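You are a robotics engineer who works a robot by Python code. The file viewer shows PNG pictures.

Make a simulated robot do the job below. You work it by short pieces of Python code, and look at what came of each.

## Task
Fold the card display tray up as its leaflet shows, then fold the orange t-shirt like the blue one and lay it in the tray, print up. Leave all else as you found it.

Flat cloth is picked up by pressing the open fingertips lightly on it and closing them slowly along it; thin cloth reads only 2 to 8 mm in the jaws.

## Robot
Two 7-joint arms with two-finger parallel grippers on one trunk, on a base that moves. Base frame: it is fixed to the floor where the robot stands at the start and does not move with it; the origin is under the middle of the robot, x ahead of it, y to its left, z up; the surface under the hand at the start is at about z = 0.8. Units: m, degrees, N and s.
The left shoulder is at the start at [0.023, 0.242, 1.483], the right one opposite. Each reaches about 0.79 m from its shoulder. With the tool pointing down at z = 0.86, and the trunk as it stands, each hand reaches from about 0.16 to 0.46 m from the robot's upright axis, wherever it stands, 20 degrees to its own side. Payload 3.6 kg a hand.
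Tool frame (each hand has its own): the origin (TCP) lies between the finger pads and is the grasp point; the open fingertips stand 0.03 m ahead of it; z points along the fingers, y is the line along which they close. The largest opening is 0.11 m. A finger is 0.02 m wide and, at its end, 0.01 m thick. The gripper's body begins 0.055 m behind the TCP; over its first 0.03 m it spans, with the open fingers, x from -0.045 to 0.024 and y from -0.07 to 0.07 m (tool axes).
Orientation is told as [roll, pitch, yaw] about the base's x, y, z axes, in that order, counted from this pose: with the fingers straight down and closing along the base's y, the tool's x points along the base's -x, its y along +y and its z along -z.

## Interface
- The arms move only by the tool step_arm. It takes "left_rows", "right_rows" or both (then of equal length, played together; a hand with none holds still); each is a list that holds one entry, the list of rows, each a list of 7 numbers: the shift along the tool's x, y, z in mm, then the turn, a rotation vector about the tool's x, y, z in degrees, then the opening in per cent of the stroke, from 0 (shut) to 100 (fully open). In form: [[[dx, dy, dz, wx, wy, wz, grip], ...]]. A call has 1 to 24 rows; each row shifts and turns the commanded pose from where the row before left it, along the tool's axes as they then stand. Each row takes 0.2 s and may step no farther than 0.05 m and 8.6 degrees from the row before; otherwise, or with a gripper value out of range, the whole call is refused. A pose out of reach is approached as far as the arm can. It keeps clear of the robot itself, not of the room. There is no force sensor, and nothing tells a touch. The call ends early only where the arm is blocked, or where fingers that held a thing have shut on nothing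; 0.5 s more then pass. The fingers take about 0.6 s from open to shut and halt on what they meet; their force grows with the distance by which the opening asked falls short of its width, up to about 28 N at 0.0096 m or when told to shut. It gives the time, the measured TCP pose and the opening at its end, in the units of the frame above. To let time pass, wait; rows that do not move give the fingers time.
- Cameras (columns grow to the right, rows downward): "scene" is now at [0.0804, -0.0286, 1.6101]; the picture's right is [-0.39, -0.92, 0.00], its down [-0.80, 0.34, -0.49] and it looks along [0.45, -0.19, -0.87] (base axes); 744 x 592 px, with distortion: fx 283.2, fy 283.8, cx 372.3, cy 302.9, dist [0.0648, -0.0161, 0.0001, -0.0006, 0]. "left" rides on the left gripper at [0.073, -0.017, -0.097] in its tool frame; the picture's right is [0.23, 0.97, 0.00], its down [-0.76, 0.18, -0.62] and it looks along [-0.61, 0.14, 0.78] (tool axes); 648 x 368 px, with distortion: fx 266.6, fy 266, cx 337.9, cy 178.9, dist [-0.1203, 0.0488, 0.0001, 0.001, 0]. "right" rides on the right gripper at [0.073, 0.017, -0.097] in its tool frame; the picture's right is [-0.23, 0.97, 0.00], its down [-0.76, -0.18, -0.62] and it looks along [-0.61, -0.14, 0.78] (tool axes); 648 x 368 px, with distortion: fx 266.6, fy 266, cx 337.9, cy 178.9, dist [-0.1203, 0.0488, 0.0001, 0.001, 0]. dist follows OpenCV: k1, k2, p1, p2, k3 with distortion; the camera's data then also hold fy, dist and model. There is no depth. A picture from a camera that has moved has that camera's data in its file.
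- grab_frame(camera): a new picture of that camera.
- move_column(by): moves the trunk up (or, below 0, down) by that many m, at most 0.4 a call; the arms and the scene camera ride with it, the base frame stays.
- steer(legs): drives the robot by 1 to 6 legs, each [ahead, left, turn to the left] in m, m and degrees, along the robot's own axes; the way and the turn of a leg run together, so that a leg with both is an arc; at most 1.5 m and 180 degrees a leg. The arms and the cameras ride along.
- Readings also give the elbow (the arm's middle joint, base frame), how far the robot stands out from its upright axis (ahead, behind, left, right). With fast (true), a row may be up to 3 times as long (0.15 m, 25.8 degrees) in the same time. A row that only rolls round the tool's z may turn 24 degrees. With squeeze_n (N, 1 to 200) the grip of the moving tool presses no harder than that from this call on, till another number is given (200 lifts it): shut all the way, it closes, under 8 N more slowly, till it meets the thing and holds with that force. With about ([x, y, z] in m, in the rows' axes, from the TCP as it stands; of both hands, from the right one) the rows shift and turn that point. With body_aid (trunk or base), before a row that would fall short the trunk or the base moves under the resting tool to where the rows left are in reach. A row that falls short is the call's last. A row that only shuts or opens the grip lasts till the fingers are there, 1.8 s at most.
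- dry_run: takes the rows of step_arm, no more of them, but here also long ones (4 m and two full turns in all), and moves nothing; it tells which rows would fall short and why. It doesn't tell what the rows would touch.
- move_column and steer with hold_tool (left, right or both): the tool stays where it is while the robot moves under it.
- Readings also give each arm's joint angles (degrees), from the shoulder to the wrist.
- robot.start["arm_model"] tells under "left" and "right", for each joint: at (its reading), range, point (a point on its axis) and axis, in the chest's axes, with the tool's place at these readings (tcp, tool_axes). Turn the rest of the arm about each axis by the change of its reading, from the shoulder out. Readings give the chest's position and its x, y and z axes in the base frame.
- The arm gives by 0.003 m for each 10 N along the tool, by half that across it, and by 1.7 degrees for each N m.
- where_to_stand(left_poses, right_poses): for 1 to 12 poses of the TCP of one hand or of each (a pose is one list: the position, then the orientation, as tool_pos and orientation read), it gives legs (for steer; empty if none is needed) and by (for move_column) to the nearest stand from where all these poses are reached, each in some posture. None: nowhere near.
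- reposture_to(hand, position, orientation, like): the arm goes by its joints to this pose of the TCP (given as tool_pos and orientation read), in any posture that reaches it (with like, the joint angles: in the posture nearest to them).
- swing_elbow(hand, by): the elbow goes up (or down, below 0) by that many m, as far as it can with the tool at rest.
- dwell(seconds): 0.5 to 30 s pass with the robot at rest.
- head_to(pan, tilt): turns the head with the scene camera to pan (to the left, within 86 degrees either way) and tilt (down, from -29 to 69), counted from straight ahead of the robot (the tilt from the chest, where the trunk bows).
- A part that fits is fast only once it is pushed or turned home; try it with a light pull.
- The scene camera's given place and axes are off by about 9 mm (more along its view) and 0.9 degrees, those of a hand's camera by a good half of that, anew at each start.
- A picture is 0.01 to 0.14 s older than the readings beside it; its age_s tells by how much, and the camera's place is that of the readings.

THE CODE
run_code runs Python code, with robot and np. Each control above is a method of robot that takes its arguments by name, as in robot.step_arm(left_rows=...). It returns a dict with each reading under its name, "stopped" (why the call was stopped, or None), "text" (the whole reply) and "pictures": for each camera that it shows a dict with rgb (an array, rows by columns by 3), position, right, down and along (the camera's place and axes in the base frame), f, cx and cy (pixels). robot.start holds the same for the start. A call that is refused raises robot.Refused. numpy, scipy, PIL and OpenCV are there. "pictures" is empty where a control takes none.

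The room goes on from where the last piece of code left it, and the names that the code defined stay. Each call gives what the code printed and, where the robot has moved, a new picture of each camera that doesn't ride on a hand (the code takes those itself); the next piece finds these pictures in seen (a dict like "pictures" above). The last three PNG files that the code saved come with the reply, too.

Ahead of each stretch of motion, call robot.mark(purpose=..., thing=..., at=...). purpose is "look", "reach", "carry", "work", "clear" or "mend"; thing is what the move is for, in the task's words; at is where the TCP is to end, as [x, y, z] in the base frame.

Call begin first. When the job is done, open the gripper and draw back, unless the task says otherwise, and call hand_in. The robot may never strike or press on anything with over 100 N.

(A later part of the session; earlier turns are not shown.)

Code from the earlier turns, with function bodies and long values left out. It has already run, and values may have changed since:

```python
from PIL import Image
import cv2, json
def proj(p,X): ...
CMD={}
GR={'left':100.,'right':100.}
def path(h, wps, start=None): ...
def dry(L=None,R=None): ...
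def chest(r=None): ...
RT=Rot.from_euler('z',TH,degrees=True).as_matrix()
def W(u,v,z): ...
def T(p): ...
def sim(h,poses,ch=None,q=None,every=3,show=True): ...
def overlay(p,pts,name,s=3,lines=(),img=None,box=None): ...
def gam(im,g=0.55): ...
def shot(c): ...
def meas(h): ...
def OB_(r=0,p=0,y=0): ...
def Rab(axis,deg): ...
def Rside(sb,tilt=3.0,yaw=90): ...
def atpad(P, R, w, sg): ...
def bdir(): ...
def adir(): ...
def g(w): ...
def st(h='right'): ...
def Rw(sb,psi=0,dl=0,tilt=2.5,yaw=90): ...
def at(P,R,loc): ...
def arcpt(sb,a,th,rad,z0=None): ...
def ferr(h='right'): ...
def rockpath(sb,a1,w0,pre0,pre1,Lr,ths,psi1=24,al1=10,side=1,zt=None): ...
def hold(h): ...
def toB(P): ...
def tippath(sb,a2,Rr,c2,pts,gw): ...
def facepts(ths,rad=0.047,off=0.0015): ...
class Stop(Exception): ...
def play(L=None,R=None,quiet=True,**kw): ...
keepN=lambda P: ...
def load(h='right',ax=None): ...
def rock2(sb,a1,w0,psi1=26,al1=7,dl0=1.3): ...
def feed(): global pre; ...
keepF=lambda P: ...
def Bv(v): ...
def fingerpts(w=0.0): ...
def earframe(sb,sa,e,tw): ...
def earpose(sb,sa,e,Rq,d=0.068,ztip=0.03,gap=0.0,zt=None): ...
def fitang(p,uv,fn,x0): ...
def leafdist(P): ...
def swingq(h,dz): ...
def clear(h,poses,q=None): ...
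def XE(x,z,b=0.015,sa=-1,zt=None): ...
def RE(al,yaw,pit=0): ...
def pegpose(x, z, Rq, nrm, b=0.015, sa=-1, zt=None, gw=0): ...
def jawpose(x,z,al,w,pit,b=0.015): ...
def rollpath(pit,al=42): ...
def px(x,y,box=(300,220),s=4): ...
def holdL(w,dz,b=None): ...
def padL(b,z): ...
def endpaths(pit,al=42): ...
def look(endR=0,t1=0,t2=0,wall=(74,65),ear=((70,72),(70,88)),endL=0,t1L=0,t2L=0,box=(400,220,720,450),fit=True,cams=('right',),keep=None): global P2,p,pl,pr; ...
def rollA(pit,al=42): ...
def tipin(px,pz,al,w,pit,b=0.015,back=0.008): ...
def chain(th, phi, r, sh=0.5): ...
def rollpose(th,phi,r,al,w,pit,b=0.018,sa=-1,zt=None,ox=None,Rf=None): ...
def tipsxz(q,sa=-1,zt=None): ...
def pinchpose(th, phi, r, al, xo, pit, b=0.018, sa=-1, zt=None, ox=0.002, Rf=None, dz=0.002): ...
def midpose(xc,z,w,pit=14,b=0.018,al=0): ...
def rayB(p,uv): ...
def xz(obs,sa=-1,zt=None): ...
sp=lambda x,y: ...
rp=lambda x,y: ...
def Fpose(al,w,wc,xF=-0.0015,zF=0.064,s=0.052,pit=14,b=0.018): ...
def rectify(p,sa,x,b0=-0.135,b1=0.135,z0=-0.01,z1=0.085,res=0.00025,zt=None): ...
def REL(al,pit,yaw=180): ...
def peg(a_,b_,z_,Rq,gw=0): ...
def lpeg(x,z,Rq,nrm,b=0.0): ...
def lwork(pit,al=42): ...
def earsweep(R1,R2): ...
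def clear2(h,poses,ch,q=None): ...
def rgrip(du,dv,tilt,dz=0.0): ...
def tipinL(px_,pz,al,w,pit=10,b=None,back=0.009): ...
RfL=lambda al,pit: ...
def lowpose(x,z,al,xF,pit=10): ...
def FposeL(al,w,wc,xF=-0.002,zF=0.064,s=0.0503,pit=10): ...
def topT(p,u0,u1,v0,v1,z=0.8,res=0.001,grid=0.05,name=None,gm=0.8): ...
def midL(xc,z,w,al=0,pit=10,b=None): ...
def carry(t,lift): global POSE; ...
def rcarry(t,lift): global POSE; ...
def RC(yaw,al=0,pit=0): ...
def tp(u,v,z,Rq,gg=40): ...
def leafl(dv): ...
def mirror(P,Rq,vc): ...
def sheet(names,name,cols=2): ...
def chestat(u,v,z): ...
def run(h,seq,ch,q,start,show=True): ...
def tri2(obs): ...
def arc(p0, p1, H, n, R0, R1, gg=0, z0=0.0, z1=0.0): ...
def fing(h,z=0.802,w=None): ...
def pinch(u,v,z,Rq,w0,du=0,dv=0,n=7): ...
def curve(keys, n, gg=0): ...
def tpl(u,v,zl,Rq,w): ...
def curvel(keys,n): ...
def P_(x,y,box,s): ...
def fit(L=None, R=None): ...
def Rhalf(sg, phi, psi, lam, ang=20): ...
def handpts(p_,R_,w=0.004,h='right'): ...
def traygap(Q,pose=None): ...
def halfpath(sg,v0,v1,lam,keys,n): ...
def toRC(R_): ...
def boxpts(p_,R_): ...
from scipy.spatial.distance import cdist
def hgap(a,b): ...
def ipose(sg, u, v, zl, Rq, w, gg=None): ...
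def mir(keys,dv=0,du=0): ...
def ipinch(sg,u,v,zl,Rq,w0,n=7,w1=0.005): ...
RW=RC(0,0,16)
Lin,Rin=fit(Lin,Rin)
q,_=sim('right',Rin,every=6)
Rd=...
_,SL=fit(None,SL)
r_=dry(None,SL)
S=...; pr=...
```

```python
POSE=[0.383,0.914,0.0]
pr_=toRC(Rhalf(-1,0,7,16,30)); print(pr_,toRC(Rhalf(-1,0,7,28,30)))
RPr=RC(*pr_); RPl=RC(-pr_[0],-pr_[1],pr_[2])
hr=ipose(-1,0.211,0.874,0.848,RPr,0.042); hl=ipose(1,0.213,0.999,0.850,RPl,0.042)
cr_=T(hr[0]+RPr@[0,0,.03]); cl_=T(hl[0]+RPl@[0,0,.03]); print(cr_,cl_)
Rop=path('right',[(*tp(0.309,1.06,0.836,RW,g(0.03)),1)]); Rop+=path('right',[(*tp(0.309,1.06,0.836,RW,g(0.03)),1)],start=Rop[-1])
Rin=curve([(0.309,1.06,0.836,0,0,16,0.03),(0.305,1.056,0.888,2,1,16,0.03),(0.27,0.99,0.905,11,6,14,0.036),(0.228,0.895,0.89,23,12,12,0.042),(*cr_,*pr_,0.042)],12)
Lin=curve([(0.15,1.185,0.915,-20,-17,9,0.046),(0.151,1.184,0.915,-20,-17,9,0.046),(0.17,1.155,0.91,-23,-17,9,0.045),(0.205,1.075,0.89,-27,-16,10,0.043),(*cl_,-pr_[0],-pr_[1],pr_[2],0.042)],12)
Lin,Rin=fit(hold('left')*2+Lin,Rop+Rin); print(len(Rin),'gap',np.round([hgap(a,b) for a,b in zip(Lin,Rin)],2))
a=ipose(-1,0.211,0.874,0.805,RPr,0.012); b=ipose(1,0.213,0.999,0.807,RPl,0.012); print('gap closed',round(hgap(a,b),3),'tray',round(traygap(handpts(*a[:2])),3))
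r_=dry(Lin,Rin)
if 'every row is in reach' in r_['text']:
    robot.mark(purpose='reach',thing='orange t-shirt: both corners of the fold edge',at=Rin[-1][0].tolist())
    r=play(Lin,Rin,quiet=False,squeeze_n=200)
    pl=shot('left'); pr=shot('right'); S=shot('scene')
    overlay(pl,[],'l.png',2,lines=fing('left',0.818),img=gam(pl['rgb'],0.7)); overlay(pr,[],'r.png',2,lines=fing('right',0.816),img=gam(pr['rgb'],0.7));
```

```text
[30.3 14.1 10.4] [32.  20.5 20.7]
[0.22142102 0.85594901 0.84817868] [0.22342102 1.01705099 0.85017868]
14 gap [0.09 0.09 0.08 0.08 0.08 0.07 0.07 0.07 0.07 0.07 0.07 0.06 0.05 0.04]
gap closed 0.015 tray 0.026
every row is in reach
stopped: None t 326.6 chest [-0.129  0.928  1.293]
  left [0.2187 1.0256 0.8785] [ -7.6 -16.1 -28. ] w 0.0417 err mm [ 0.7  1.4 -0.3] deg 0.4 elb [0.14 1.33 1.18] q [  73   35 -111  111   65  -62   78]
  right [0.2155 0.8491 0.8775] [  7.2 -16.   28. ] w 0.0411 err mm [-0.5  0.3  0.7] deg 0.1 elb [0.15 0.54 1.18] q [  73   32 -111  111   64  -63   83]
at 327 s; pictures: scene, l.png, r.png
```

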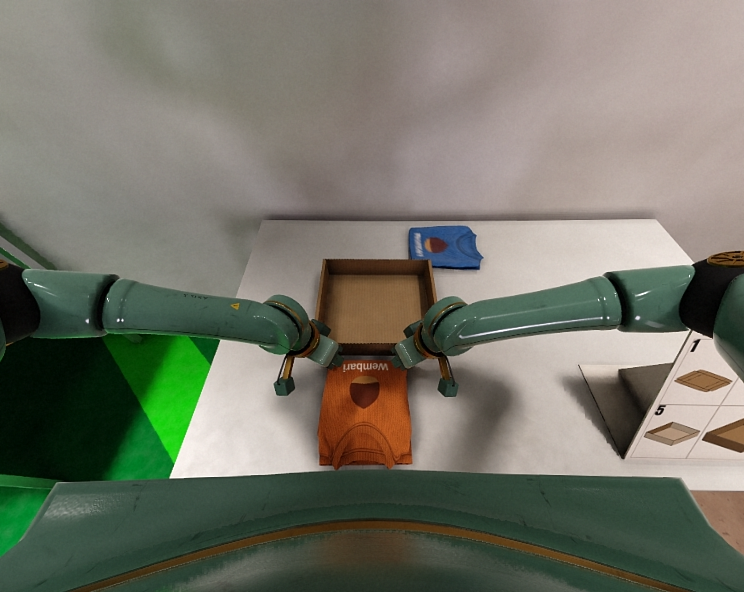

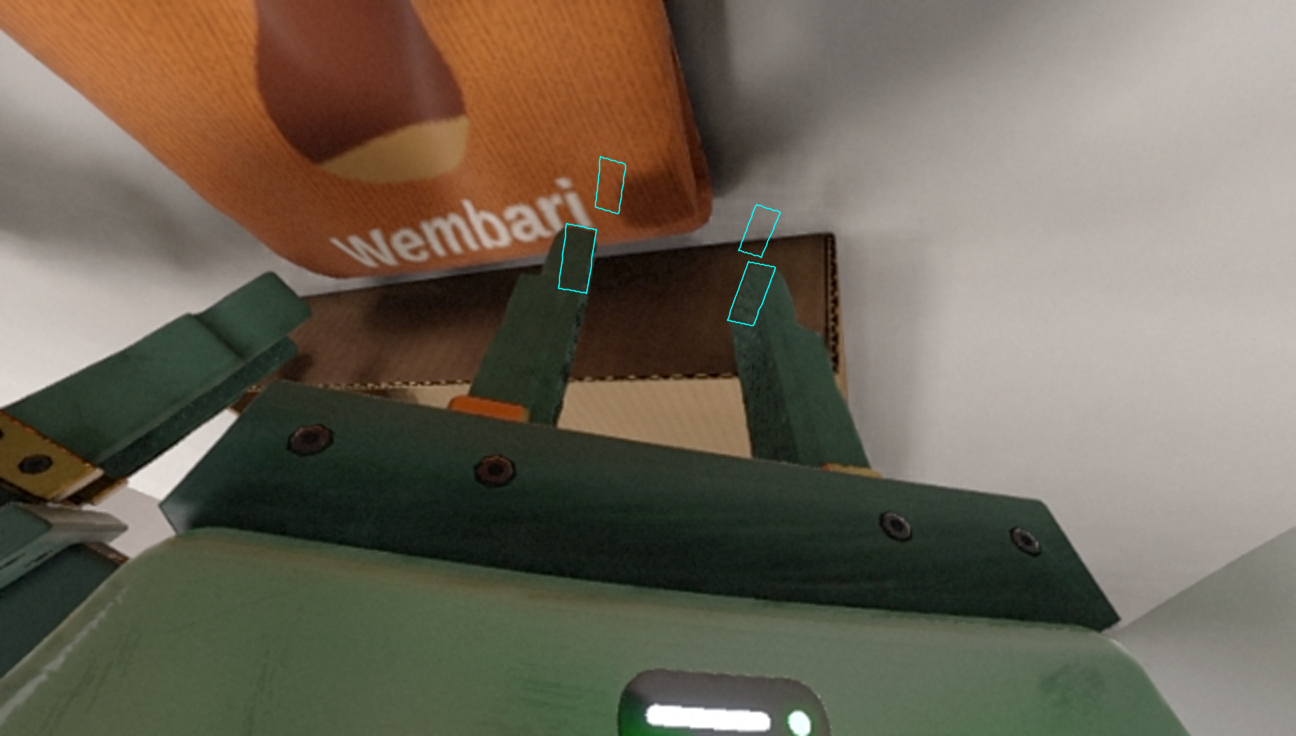

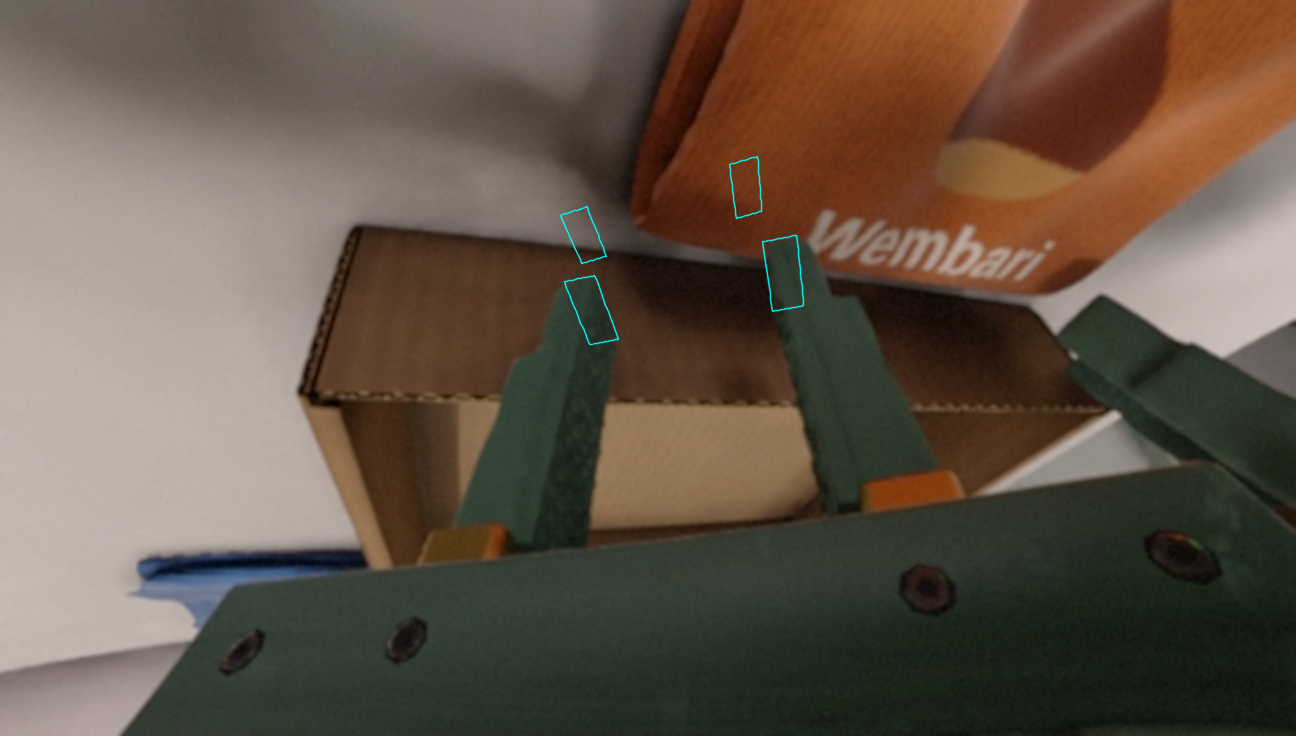

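```python
def ipinch2(sg,u,v,z0,z1,Rq,w0,dv=0,n=8,w1=0.010):
    out=[]
    for i in range(1,n+1):
        w=w0*(1-i/n); s=min(1,(w0-w)/(w0-w1)); out.append(ipose(sg,u,v+dv*s,z0+(z1-z0)*s,Rq,max(w,w1),g(w)))
    return out+[out[-1]]
Rd=path('right',[(*ipose(-1,0.210,0.873,0.818,RPr,0.042),2),(*ipose(-1,0.210,0.873,0.807,RPr,0.042),2),(*ipose(-1,0.210,0.873,0.807,RPr,0.042),1)])+ipinch2(-1,0.210,0.873,0.807,0.8045,RPr,0.042,dv=-0.003)
Ld=path('left',[(*ipose(1,0.2125,0.999,0.820,RPl,0.042),2),(*ipose(1,0.2125,0.999,0.8088,RPl,0.042),2),(*ipose(1,0.2125,0.999,0.8088,RPl,0.042),1)])+ipinch2(1,0.2125,0.999,0.8088,0.8063,RPl,0.042,dv=0.003)
print('gap',round(hgap(Rd[-1],Ld[-1]),3))
r_=dry(Ld,Rd)
if 'every row is in reach' in r_['text']:
    robot.mark(purpose='reach',thing='orange t-shirt: pinch both corners of the fold edge',at=Rd[-1][0].tolist())
    r=play(Ld,Rd); st('right'); st('left')
    pl=shot('left'); pr=shot('right'); S=shot('scene')
    overlay(pl,[],'l.png',2,img=gam(pl['rgb'],0.7)); overlay(pr,[],'r.png',2,img=gam(pr['rgb'],0.7)); im=topT(S,-0.02,0.56,0.7,1.15,z=0.801,res=0.0006,name='t.png')
```

```text
gap 0.021
every row is in reach
stopped: stopped in row 12 (left hand): the held thing left the tool; the commanded pose is now the measured one t 330.3 chest [-0.129  0.927  1.293]
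  left [0.2107 1.0127 0.8394] [ -7.5 -16.  -27.9] w 0.0059 err mm [ 1.1 -0.8  2.4] deg 0.2 elb [0.14 1.31 1.16] q [  68   31 -112  106   59  -59   80]
  right [0.2065 0.86   0.8377] [  7.4 -16.   28. ] w 0.0049 err mm [-0.6  1.5  2.5] deg 0.1 elb [0.14 0.56 1.15] q [  67   29 -111  105   59  -61   83]
Traceback (most recent call last):
  File "code173", line 12, in <module>
    r=play(Ld,Rd); st('right'); st('left')
  File "code42", line 15, in play
    brief(r); sync(r); raise Stop(r['stopped'])
                       ^^^^^^^^^^^^^^^^^^^^^^^^
Stop: stopped in row 12 (left hand): the held thing left the tool; the commanded pose is now the measured one
at 330 s; pictures: scene
```

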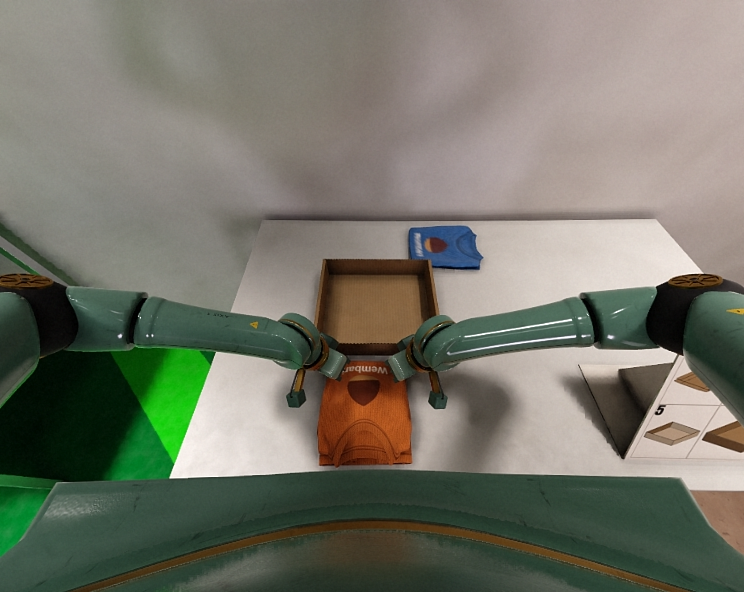

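```python
pl=shot('left'); pr=shot('right'); S=shot('scene'); print(GR); st('right'); st('left')
overlay(pl,[],'l.png',2,img=gam(pl['rgb'],0.7)); overlay(pr,[],'r.png',2,img=gam(pr['rgb'],0.7)); im=topT(S,-0.02,0.36,0.72,1.15,z=0.818,res=0.0005,name='t.png')
```

```text
{'left': 0.0, 'right': 0.0}
w 0.0049 err [0. 0. 0.] tip [np.float64(0.8066), np.float64(0.8052)] rot [ 0. -0. -0.] t 330.3
w 0.0059 err [0. 0. 0.] tip [np.float64(0.8068), np.float64(0.8084)] rot [-0.  0.  0.] t 330.3
at 330 s; pictures: l.png, r.png, t.png
```

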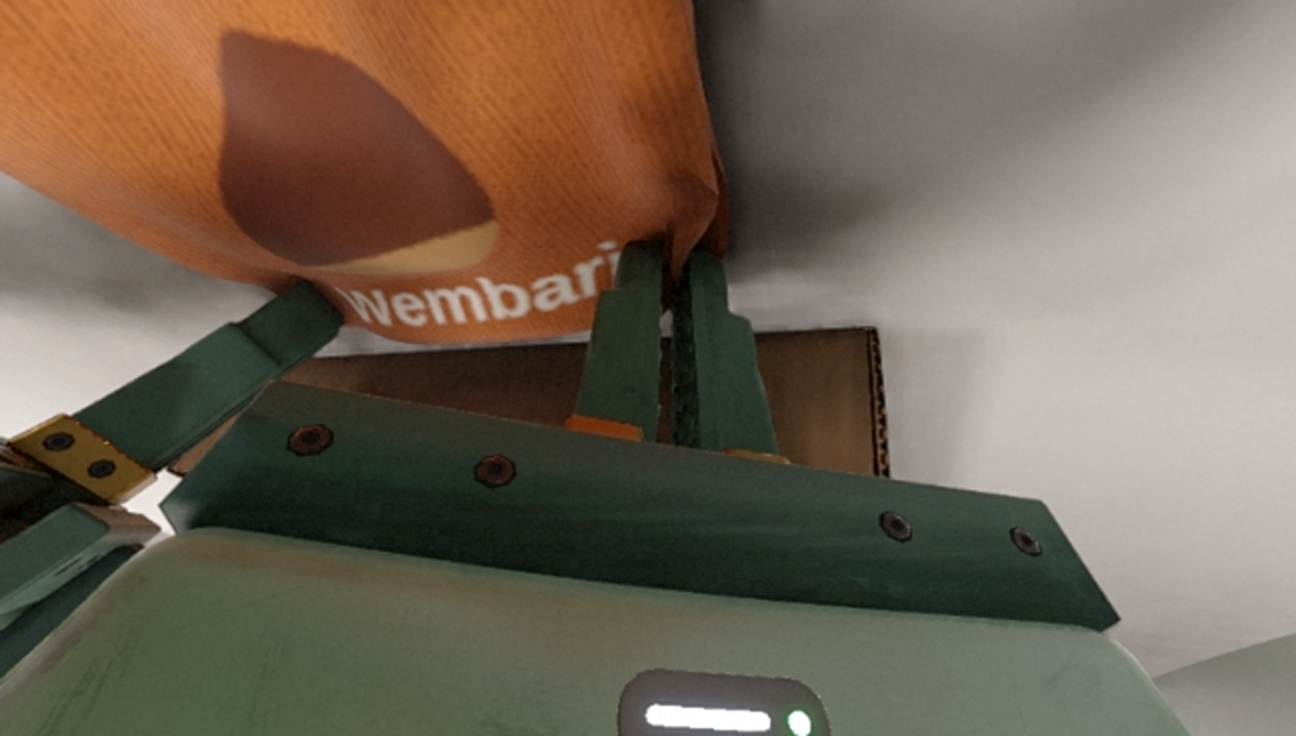

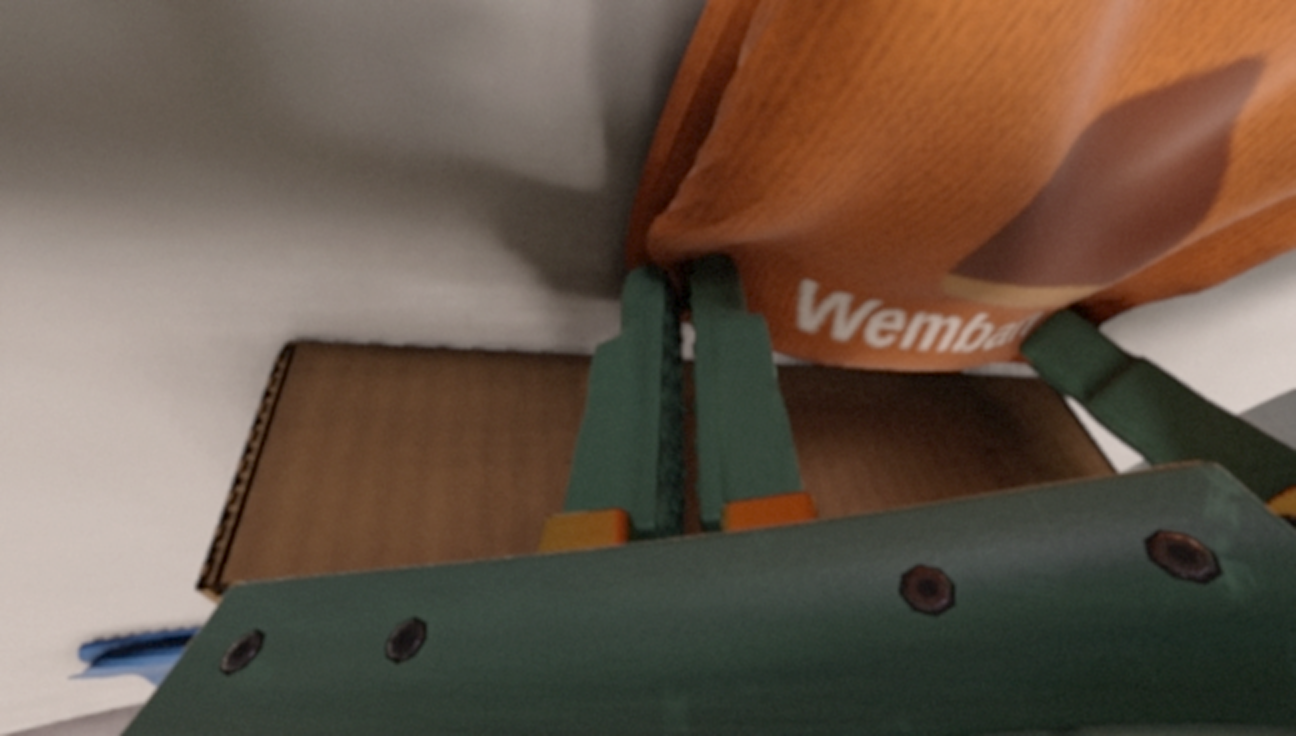

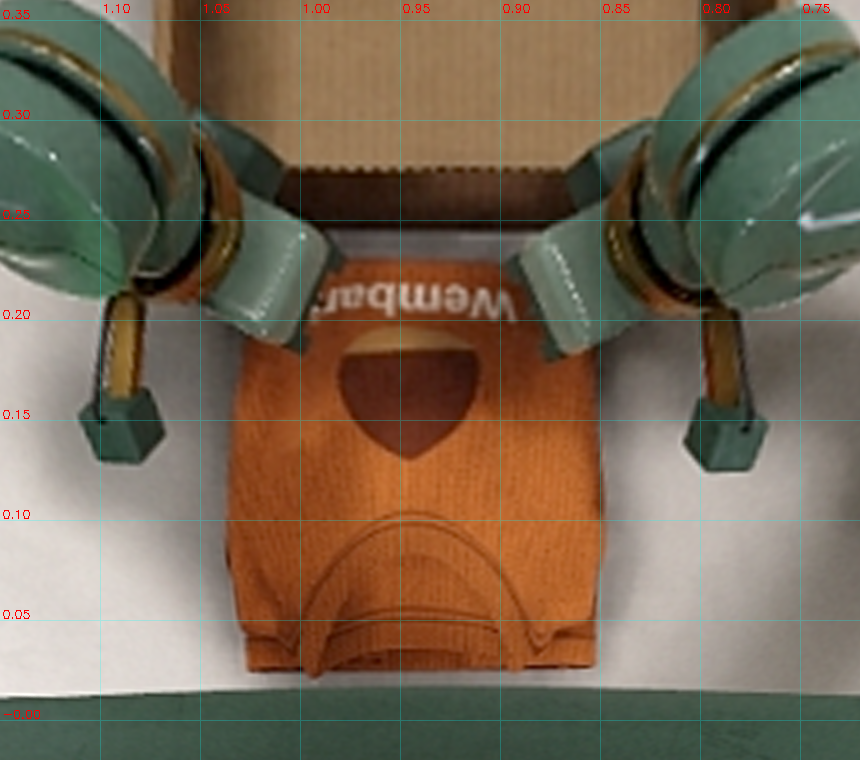

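```python
def tipT(h): return T(CMD[h][0]+CMD[h][1]@[0,0,0.03])
r=play([(CMD['left'][0],CMD['left'][1],0)],[(CMD['right'][0],CMD['right'][1],0)]) if robot.mark(purpose='work',thing='orange t-shirt: grip the fold edge',at=CMD['right'][0].tolist()) or True else None
st('right'); st('left'); a=tipT('right'); b=tipT('left'); print(a,b)
if meas('right')[2]>0.002 and meas('left')[2]>0.002:
    R1_=curve([(*a,*pr_),(a[0]-0.002,a[1]-0.002,0.835,40,21,10),(a[0]-0.008,a[1]-0.004,0.865,52,29,10)],5)
    L1_=curve([(*b,-pr_[0],-pr_[1],pr_[2]),(b[0]-0.002,b[1]+0.002,0.837,-40,-21,10),(b[0]-0.008,b[1]+0.004,0.867,-52,-29,10)],5)
    robot.mark(purpose='carry',thing='orange t-shirt: lift by the fold edge',at=R1_[-1][0].tolist())
    r=play(L1_,R1_); st('right'); st('left')
pl=shot('left'); pr=shot('right'); S=shot('scene')
overlay(pl,[],'l.png',2,img=gam(pl['rgb'],0.7)); overlay(pr,[],'r.png',2,img=gam(pr['rgb'],0.7)); im=topT(S,-0.02,0.36,0.72,1.15,z=0.818,res=0.0005,name='t.png')
```

```text
w 0.0031 err [-0.2  0.2  0.4] tip [np.float64(0.8069), np.float64(0.8057)] rot [0.1 0.  0. ] t 330.9
w 0.0039 err [-0.1 -0.2  0.4] tip [np.float64(0.8073), np.float64(0.8087)] rot [-0.1  0.  -0. ] t 330.9
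[0.21190368 0.86723481 0.80910233] [0.2161029  1.00542716 0.81080886]
w 0.003 err [-0.2 -0.  -0.8] tip [np.float64(0.8597), np.float64(0.8579)] rot [-0.1 -0.2  0.1] t 332.3
w 0.0038 err [-0.3  0.2 -0.2] tip [np.float64(0.8604), np.float64(0.8623)] rot [ 0.1 -0.  -0.1] t 332.3
at 333 s; pictures: scene, l.png, r.png, t.png
```

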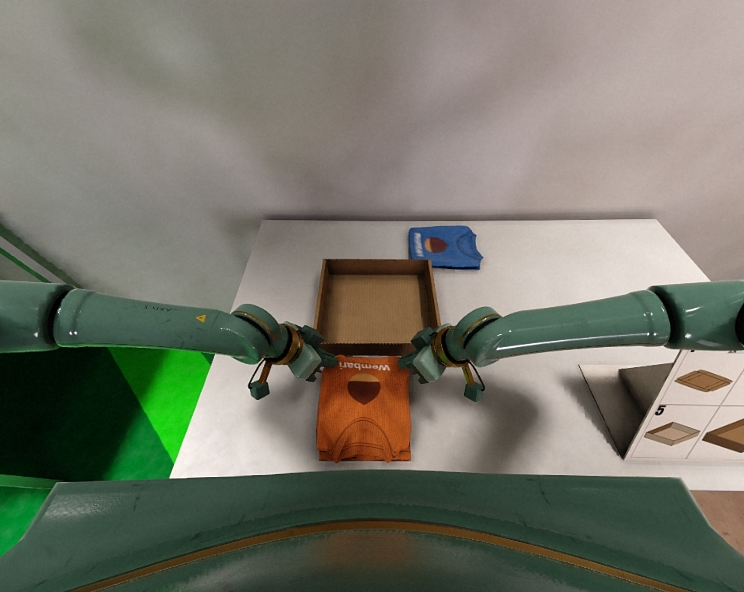

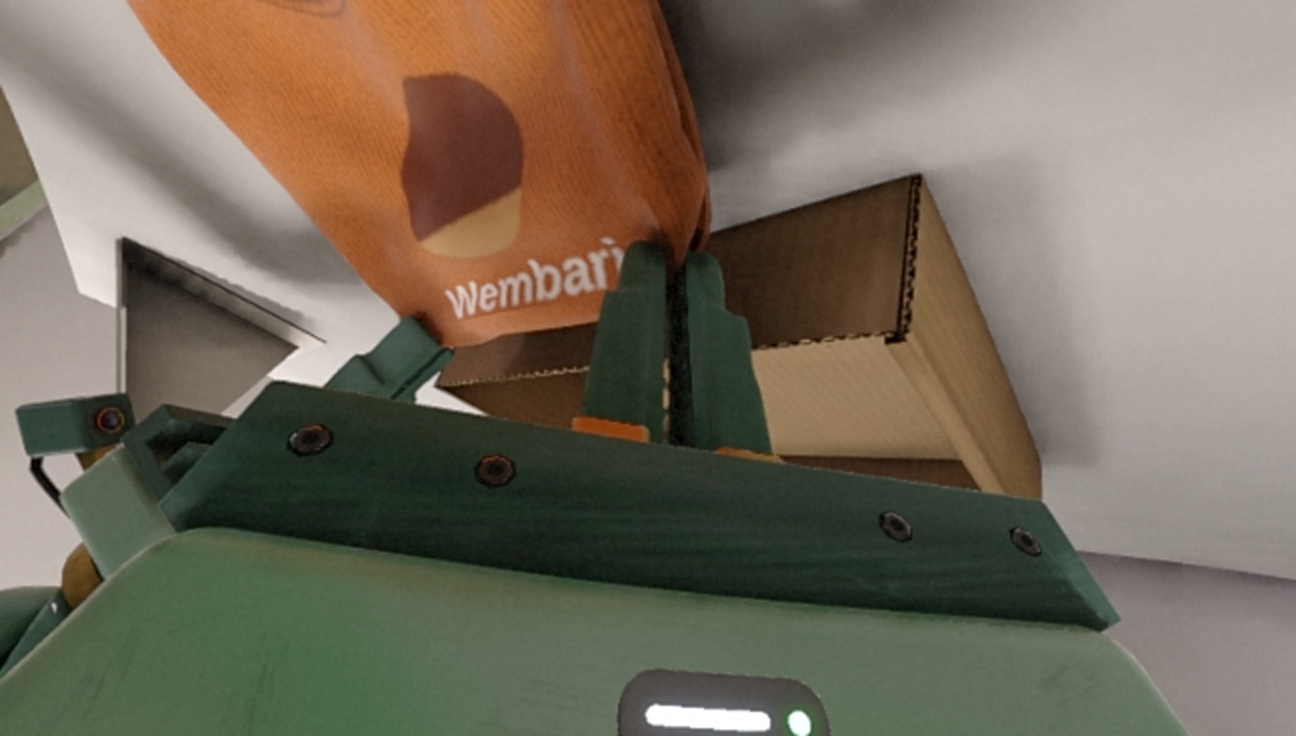

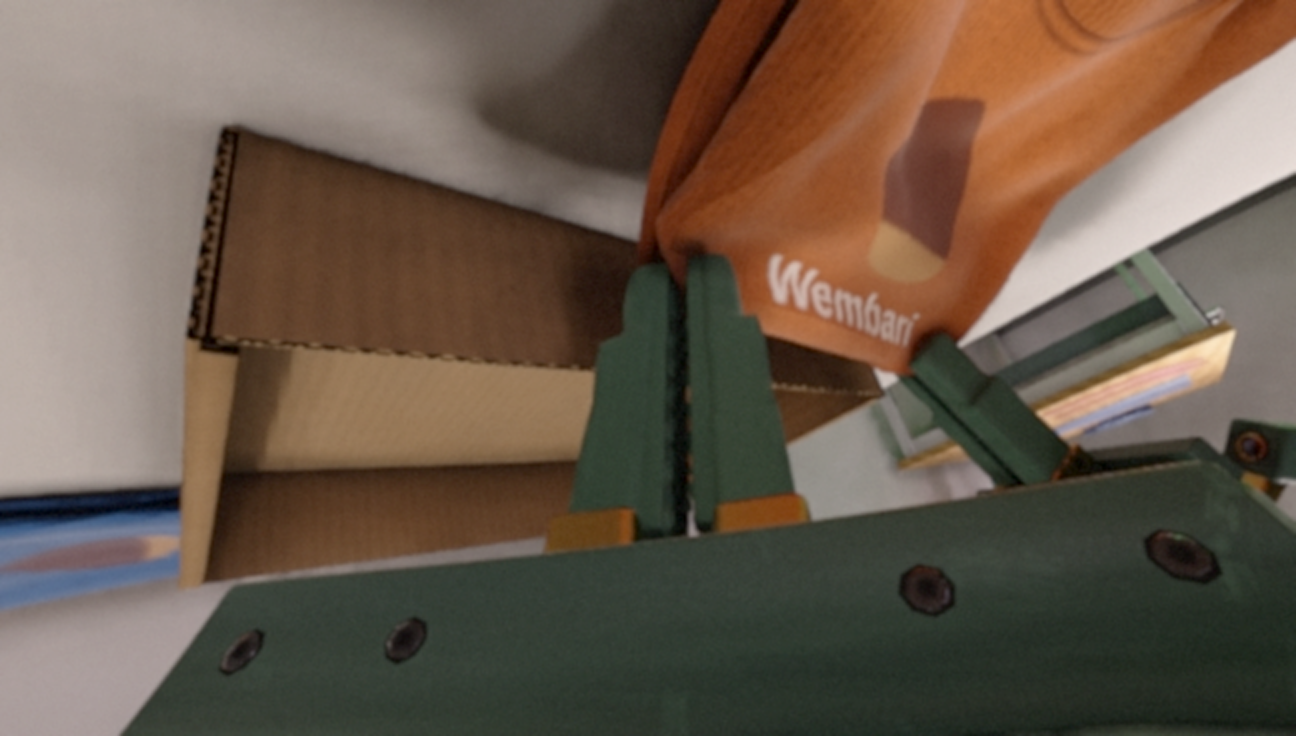

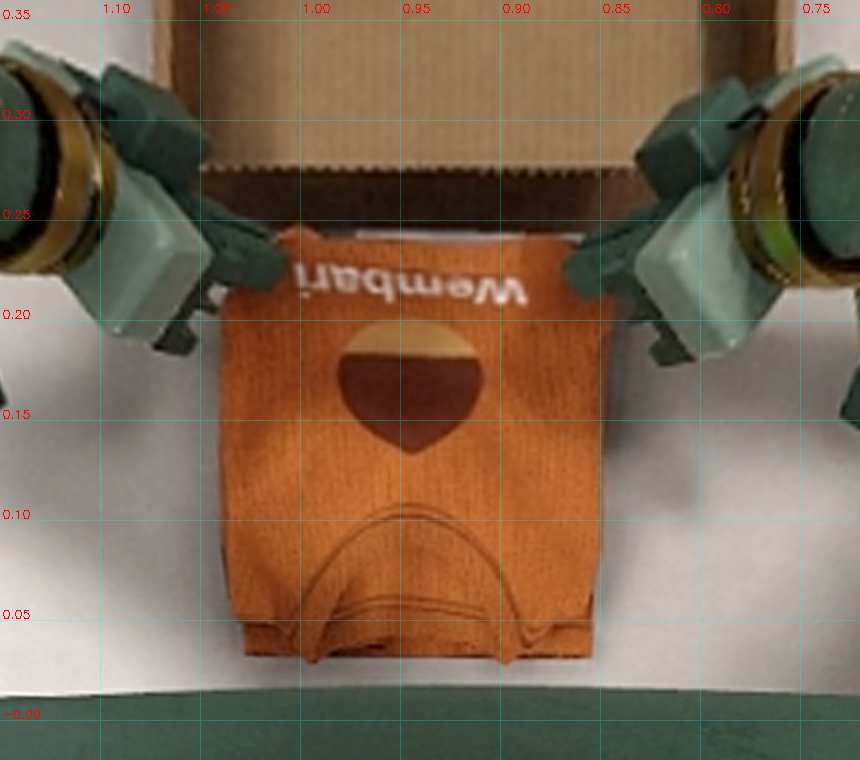

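```python
a=tipT('right'); b=tipT('left'); print(a,b)
Kr=[(*a,52,29,10),(0.192,0.861,0.93,70,39,9),(0.178,0.857,1.00,82,44,8),(0.178,0.851,1.065,87,46,7),(0.21,0.845,1.103,87,46,8),(0.255,0.840,1.107,86,46,9),(0.288,0.839,1.10,84,45,10)]
sp=[b[1]-a[1],0.149,0.150,0.151,0.151,0.151,0.151]
Kl=[(k[0]+0.002,k[1]+s,k[2]+0.002,-k[3],-k[4],k[5]) for k,s in zip(Kr,sp)]; Kl[0]=(*b,-52,-29,10)
LL_,RR_=fit(curve(Kl,17),curve(Kr,17)); print(len(RR_))
sim('right',RR_,every=4); clear2('right',RR_,chest()); print('tray',round(min(traygap(handpts(p_,R_)) for p_,R_,_ in RR_),3))
r_=dry(LL_,RR_)
if 'every row is in reach' in r_['text']:
    robot.mark(purpose='carry',thing='orange t-shirt into the tray',at=RR_[-1][0].tolist())
    r=play(LL_,RR_,quiet=False)
    pl=shot('left'); pr=shot('right'); S=shot('scene')
    overlay(pl,[],'l.png',1.5,img=gam(pl['rgb'],0.7)); overlay(pr,[],'r.png',1.5,img=gam(pr['rgb'],0.7)); overlay(S,[],'s.png',5,img=gam(S['rgb'],0.75),box=(270,200,480,390));
```

```text
[0.20390368 0.86323481 0.865     ] [0.2081029  1.00942716 0.867     ]
17
0 [0.195 0.846 0.912] q [  74   44 -114  119   54  -39   48] err 0.0000 elb [0.12 0.49 1.2 ] wr [0.16 0.74 1.07]
4 [0.175 0.838 1.005] q [  87   54 -117  132   63  -30   21] err 0.0000 elb [0.09 0.45 1.26] wr [0.15 0.71 1.14]
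8 [0.176 0.829 1.094] q [ 104   60 -117  138   90  -32    1] err 0.0000 elb [0.07 0.43 1.31] wr [0.15 0.69 1.23]
12 [0.232 0.82  1.127] q [ 107   59 -113  128  111  -36  -13] err 0.0000 elb [0.08 0.43 1.32] wr [0.2  0.68 1.26]
16 [0.283 0.818 1.121] q [ 104   54 -110  118  117  -39  -18] err 0.0000 elb [0.1  0.45 1.32] wr [0.25 0.69 1.25]
  leaflet dist 0.159 at elb [0.12 0.49 1.2 ] ikerr 0.0000 last q [ 104.   54. -110.  118.  117.  -39.  -18.]
tray 0.069
every row is in reach
stopped: None t 336.5 chest [-0.13   0.927  1.296]
  left [0.2845 1.0111 1.1221] [  3.8 -45.9 -81.6] w 0.0038 err mm [-0.3  0.2 -0.8] deg 0.3 elb [0.11 1.38 1.34] q [ 108   48 -115  116  116  -33  -17]
  right [0.2829 0.8175 1.12  ] [ -4.3 -46.   81.8] w 0.0029 err mm [ 0.1 -0.6 -0.9] deg 0.4 elb [0.1  0.45 1.33] q [ 107   54 -114  118  118  -35  -21]
at 337 s; pictures: scene, l.png, r.png, s.png
```

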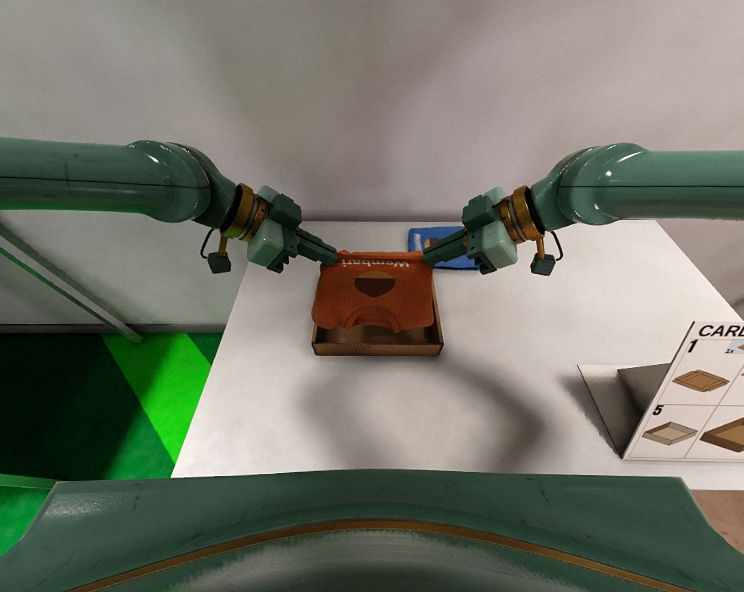

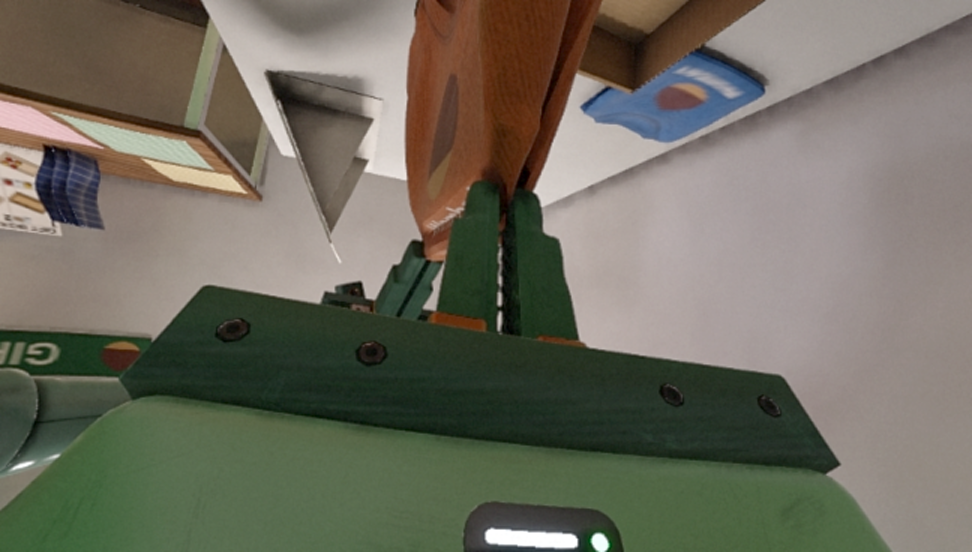

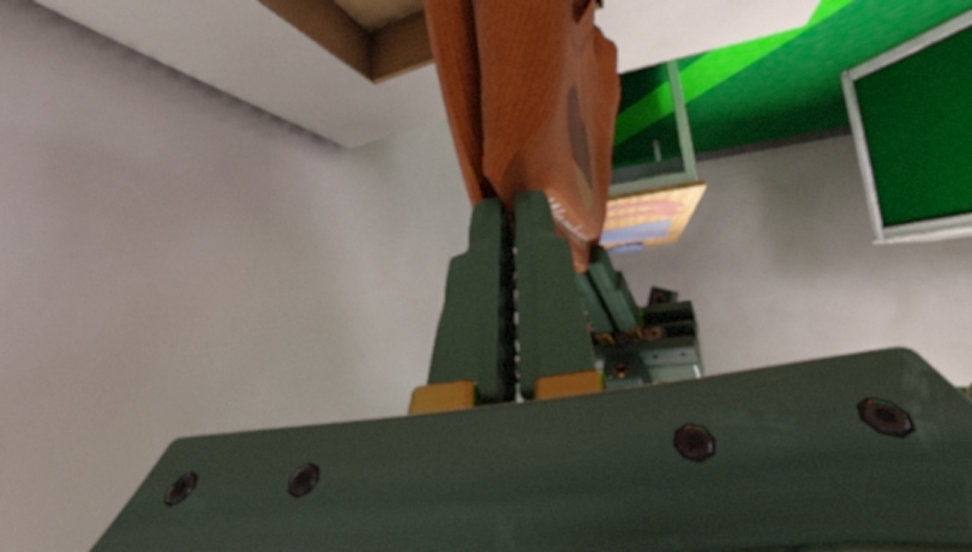

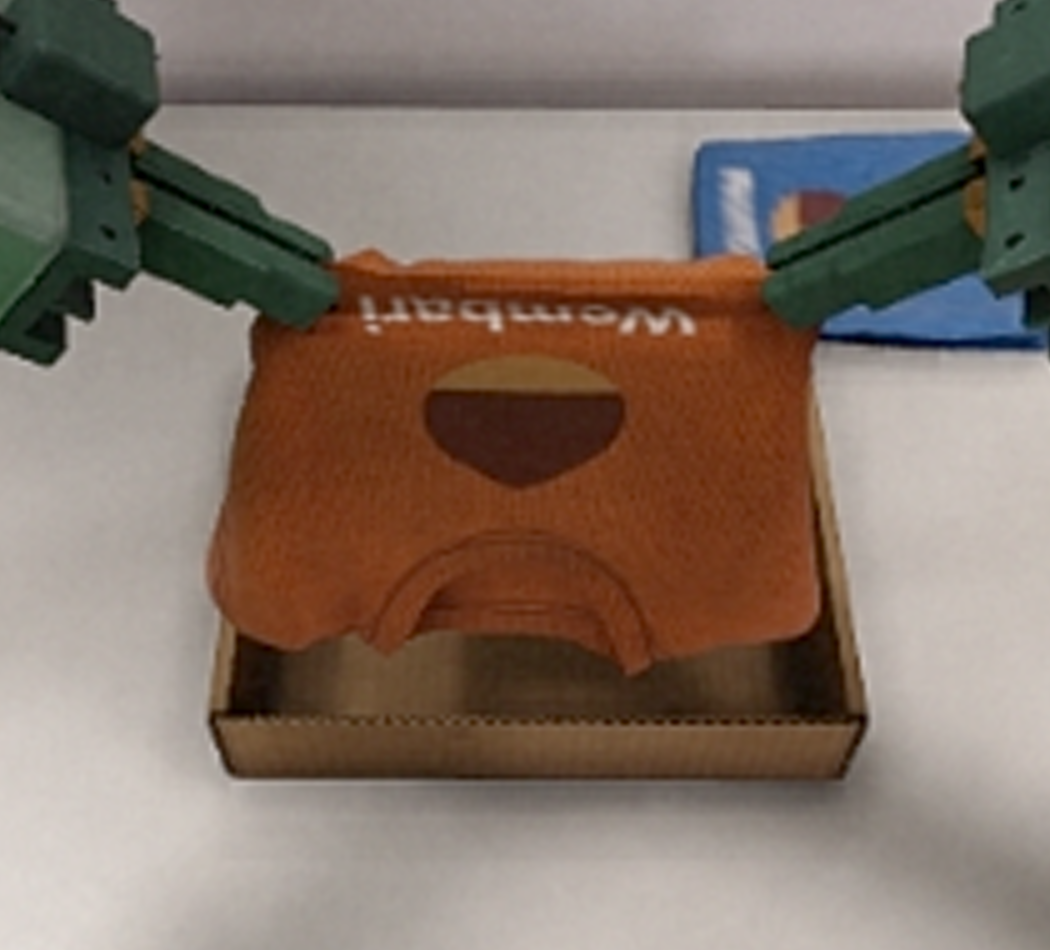

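```python
def frontT(p,u,v0,v1,z0,z1,res=0.0004,grid=0.05,name=None,gm=0.75):
    zs=np.arange(z1,z0,-res); vs=np.arange(v1,v0,-res); V_,Z_=np.meshgrid(vs,zs)
    X=np.c_[np.full(V_.size,u),V_.ravel(),Z_.ravel()]@RT.T+W(0,0,0)
    uv=proj(p,X).astype(np.float32); im=np.ascontiguousarray(cv2.remap(gam(p['rgb'],gm),uv[:,0].reshape(V_.shape),uv[:,1].reshape(V_.shape),cv2.INTER_CUBIC))
    for x in np.arange(np.ceil(z0/grid)*grid,z1,grid):
        r_=int(round((z1-x)/res)); cv2.line(im,(0,r_),(im.shape[1],r_),(0,255,255),1); cv2.putText(im,'%.2f'%x,(2,r_-2),0,0.4,(255,0,0),1)
    for y in np.arange(np.ceil(v0/grid)*grid,v1,grid):
        c=int(round((v1-y)/res)); cv2.line(im,(c,0),(c,im.shape[0]),(0,255,255),1); cv2.putText(im,'%.2f'%y,(c+2,12),0,0.4,(255,0,0),1)
    if name: Image.fromarray(im).save(name)
frontT(S,0.278,0.74,1.10,0.82,1.15,name='t.png'); print(T(S['position']))
overlay(pl,[],'l.png',4,img=gam(pl['rgb'],0.6),box=(230,0,450,190)); overlay(pr,[],'r.png',4,img=gam(pr['rgb'],0.6),box=(240,0,460,190));
```

```text
[-0.04127451  0.92860178  1.43654872]
at 337 s; pictures: t.png, l.png, r.png
```

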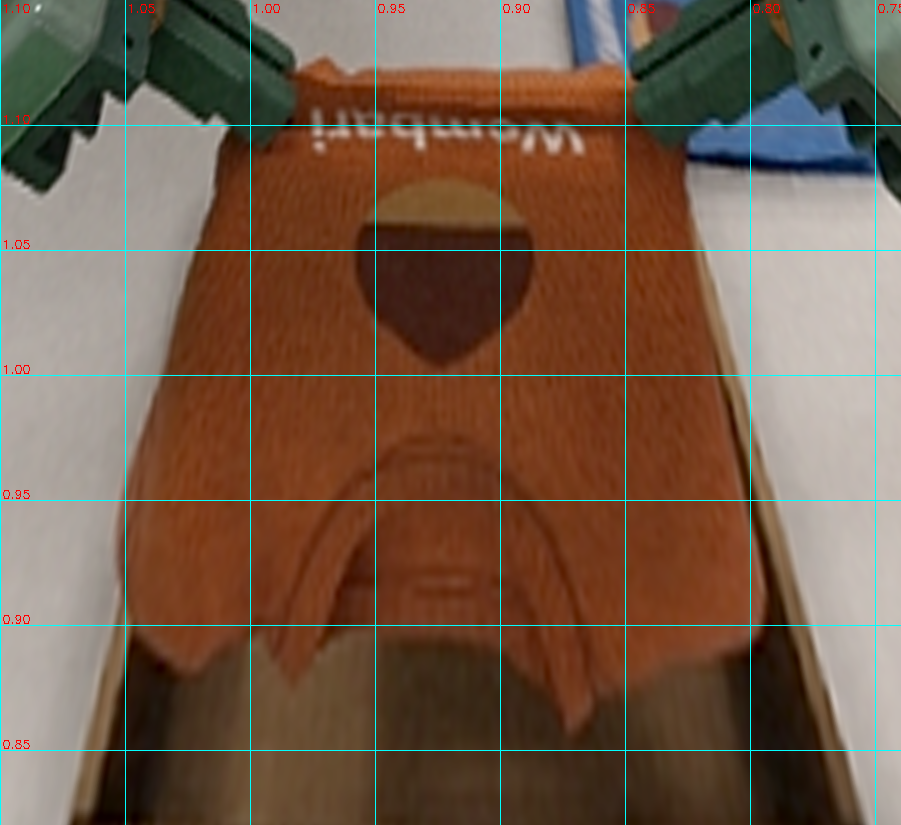

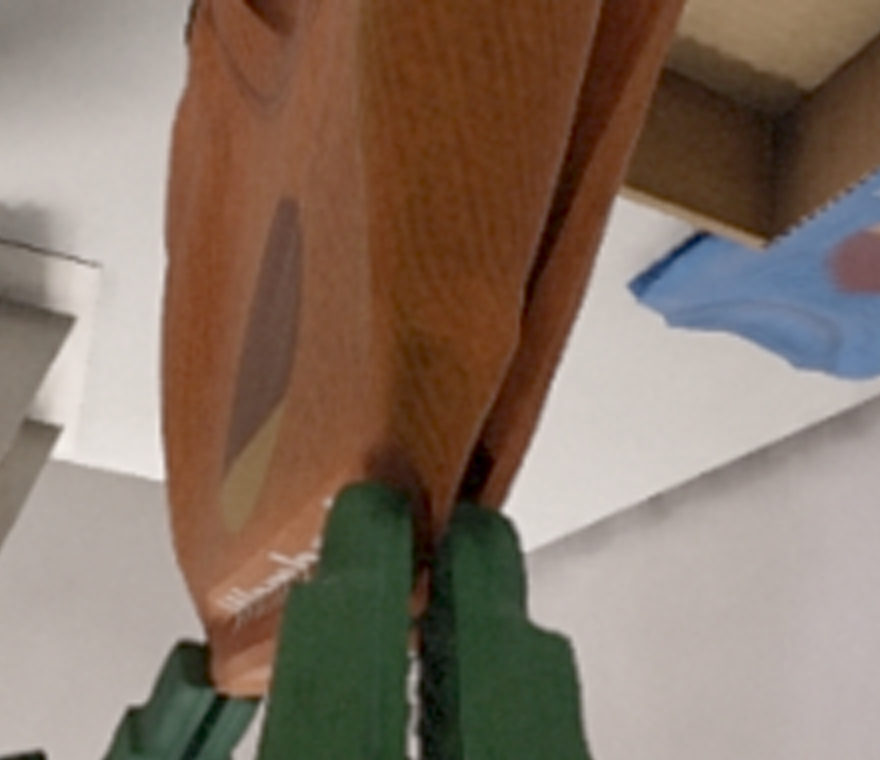

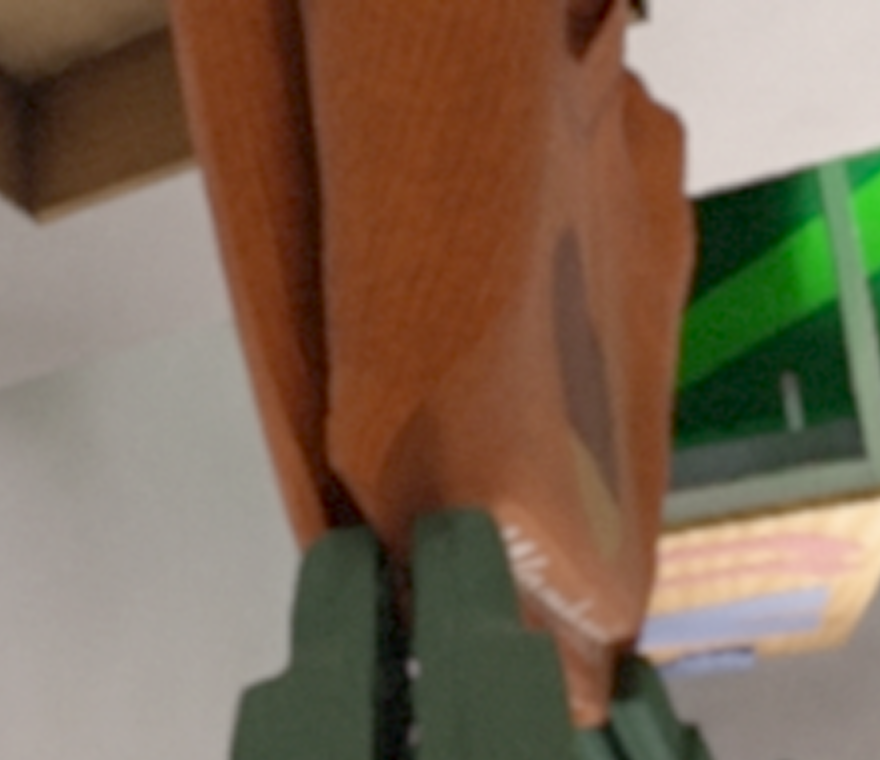

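```python
a=tipT('right'); b=tipT('left')
for yaw,pit in((88,8),(90,0),(90,-15),(88,20)):
    Kr=[(*a,84,45,10),(*a,yaw,72,(10+pit)/2),(*a,yaw,100,pit)]; Kl=[(*b,-k[3],-k[4],k[5]) for k in Kr]
    LL_,RR_=fit(curve(Kl,8),curve(Kr,8)); print(yaw,pit)
    sim('right',RR_,every=3); clear2('right',RR_,chest()); r_=dry(LL_,RR_)
```

```text
88 8
0 [0.283 0.816 1.118] q [ 100   57 -109  117  125  -33  -33] err 0.0000 elb [0.09 0.44 1.31] wr [0.25 0.67 1.23]
3 [0.283 0.811 1.109] q [ 64  60 -77 111 148 -36 -65] err 0.0000 elb [0.05 0.43 1.21] wr [0.25 0.63 1.17]
6 [0.284 0.809 1.098] q [ 27  45 -37 102 155 -56 -71] err 0.0000 elb [0.   0.48 1.09] wr [0.26 0.62 1.09]
7 [0.284 0.81  1.095] q [ 20  36 -26  98 155 -64 -68] err 0.0000 elb [-0.01  0.51  1.05] wr [0.26 0.62 1.06]
  leaflet dist 0.127 at elb [0.02 0.45 1.13] ikerr 0.0000 last q [ 20.  36. -26.  98. 155. -64. -68.]
every row is in reach
90 0
0 [0.283 0.816 1.118] q [  99   56 -108  116  128  -34  -35] err 0.0000 elb [0.09 0.44 1.31] wr [0.25 0.67 1.23]
3 [0.285 0.811 1.109] q [ 63  58 -74 107 151 -44 -66] err 0.0000 elb [0.06 0.44 1.21] wr [0.27 0.63 1.17]
6 [0.287 0.809 1.098] q [ 30  41 -34  95 157 -70 -67] err 0.0000 elb [0.02 0.5  1.08] wr [0.28 0.62 1.09]
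7 [0.288 0.809 1.095] q [ 24  31 -24  90 157 -81 -63] err 0.0000 elb [0.01 0.54 1.05] wr [0.29 0.62 1.06]
  leaflet dist 0.121 at elb [0.03 0.47 1.12] ikerr 0.0000 last q [ 24.  31. -24.  90. 157. -81. -63.]
every row is in reach
90 -15
0 [0.284 0.816 1.118] q [  98   56 -107  114  131  -37  -37] err 0.0000 elb [0.09 0.44 1.3 ] wr [0.26 0.67 1.24]
3 [0.289 0.81  1.109] q [ 61  54 -69 100 155 -59 -62] err 0.0000 elb [0.07 0.45 1.19] wr [0.3  0.63 1.17]
6 [0.294 0.81  1.099] q [ 35  30 -28  82 160 -98 -53] err 0.0000 elb [0.06 0.54 1.07] wr [0.33 0.62 1.09]
7 [0.296 0.81  1.095] q [  32   18  -15   75  162 -116  -44] err 0.0000 elb [0.06 0.6  1.05] wr [0.34 0.63 1.06]
  leaflet dist 0.120 at elb [0.06 0.5  1.11] ikerr 0.0000 last q [  32.   18.  -15.   75.  162. -116.  -44.]
every row is in reach
88 20
0 [0.282 0.816 1.118] q [ 101   57 -111  118  121  -30  -30] err 0.0000 elb [0.09 0.44 1.31] wr [0.25 0.67 1.23]
3 [0.28  0.811 1.109] q [ 66  63 -81 116 142 -24 -66] err 0.0000 elb [0.04 0.42 1.22] wr [0.23 0.64 1.17]
6 [0.278 0.811 1.099] q [ 22  49 -38 111 151 -36 -78] err 0.0000 elb [-0.02  0.46  1.1 ] wr [0.22 0.63 1.09]
7 [0.278 0.811 1.095] q [ 14  41 -29 108 151 -42 -78] err 0.0000 elb [-0.04  0.49  1.06] wr [0.21 0.64 1.06]
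  leaflet dist 0.140 at elb [0.   0.44 1.14] ikerr 0.0000 last q [ 14.  41. -29. 108. 151. -42. -78.]
every row is in reach
at 338 s; pictures: scene
```

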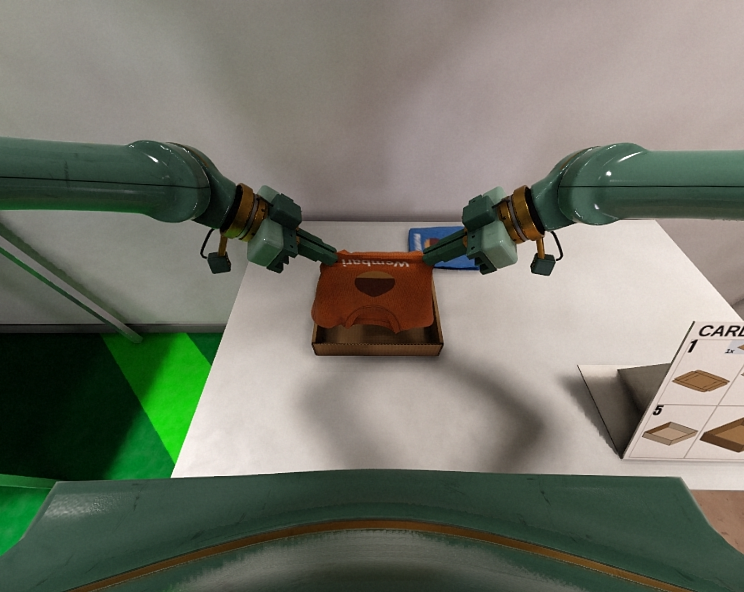

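```python
Kr=[(*a,84,45,10),(*a,87,67,10),(*a,90,88,10)]; Kl=[(*b,-k[3],-k[4],k[5]) for k in Kr]
LL_,RR_=fit(curve(Kl,7),curve(Kr,7))
robot.mark(purpose='mend',thing='orange t-shirt: turn the flared side folds back in',at=RR_[-1][0].tolist())
r=play(LL_,RR_,quiet=False)
pl=shot('left'); pr=shot('right'); S=shot('scene')
frontT(S,0.278,0.74,1.10,0.82,1.15,name='t.png'); overlay(pl,[],'l.png',1.5,img=gam(pl['rgb'],0.7)); overlay(pr,[],'r.png',1.5,img=gam(pr['rgb'],0.7));
```

```text
stopped: None t 340.0 chest [-0.129  0.927  1.292]
  left [0.2846 1.0196 1.1023] [  6.6 -88.1 -86.8] w 0.0036 err mm [-0.2  0.1 -0.7] deg 0.3 elb [0.04 1.4  1.14] q [ 43  51 -58 106 159 -39 -81]
  right [0.2838 0.8092 1.1001] [ -7.8 -88.2  87.7] w 0.0029 err mm [ 1.  -0.2 -0.9] deg 0.2 elb [0.03 0.44 1.14] q [ 42  56 -57 106 165 -42 -85]
at 340 s; pictures: scene, t.png, l.png, r.png
```

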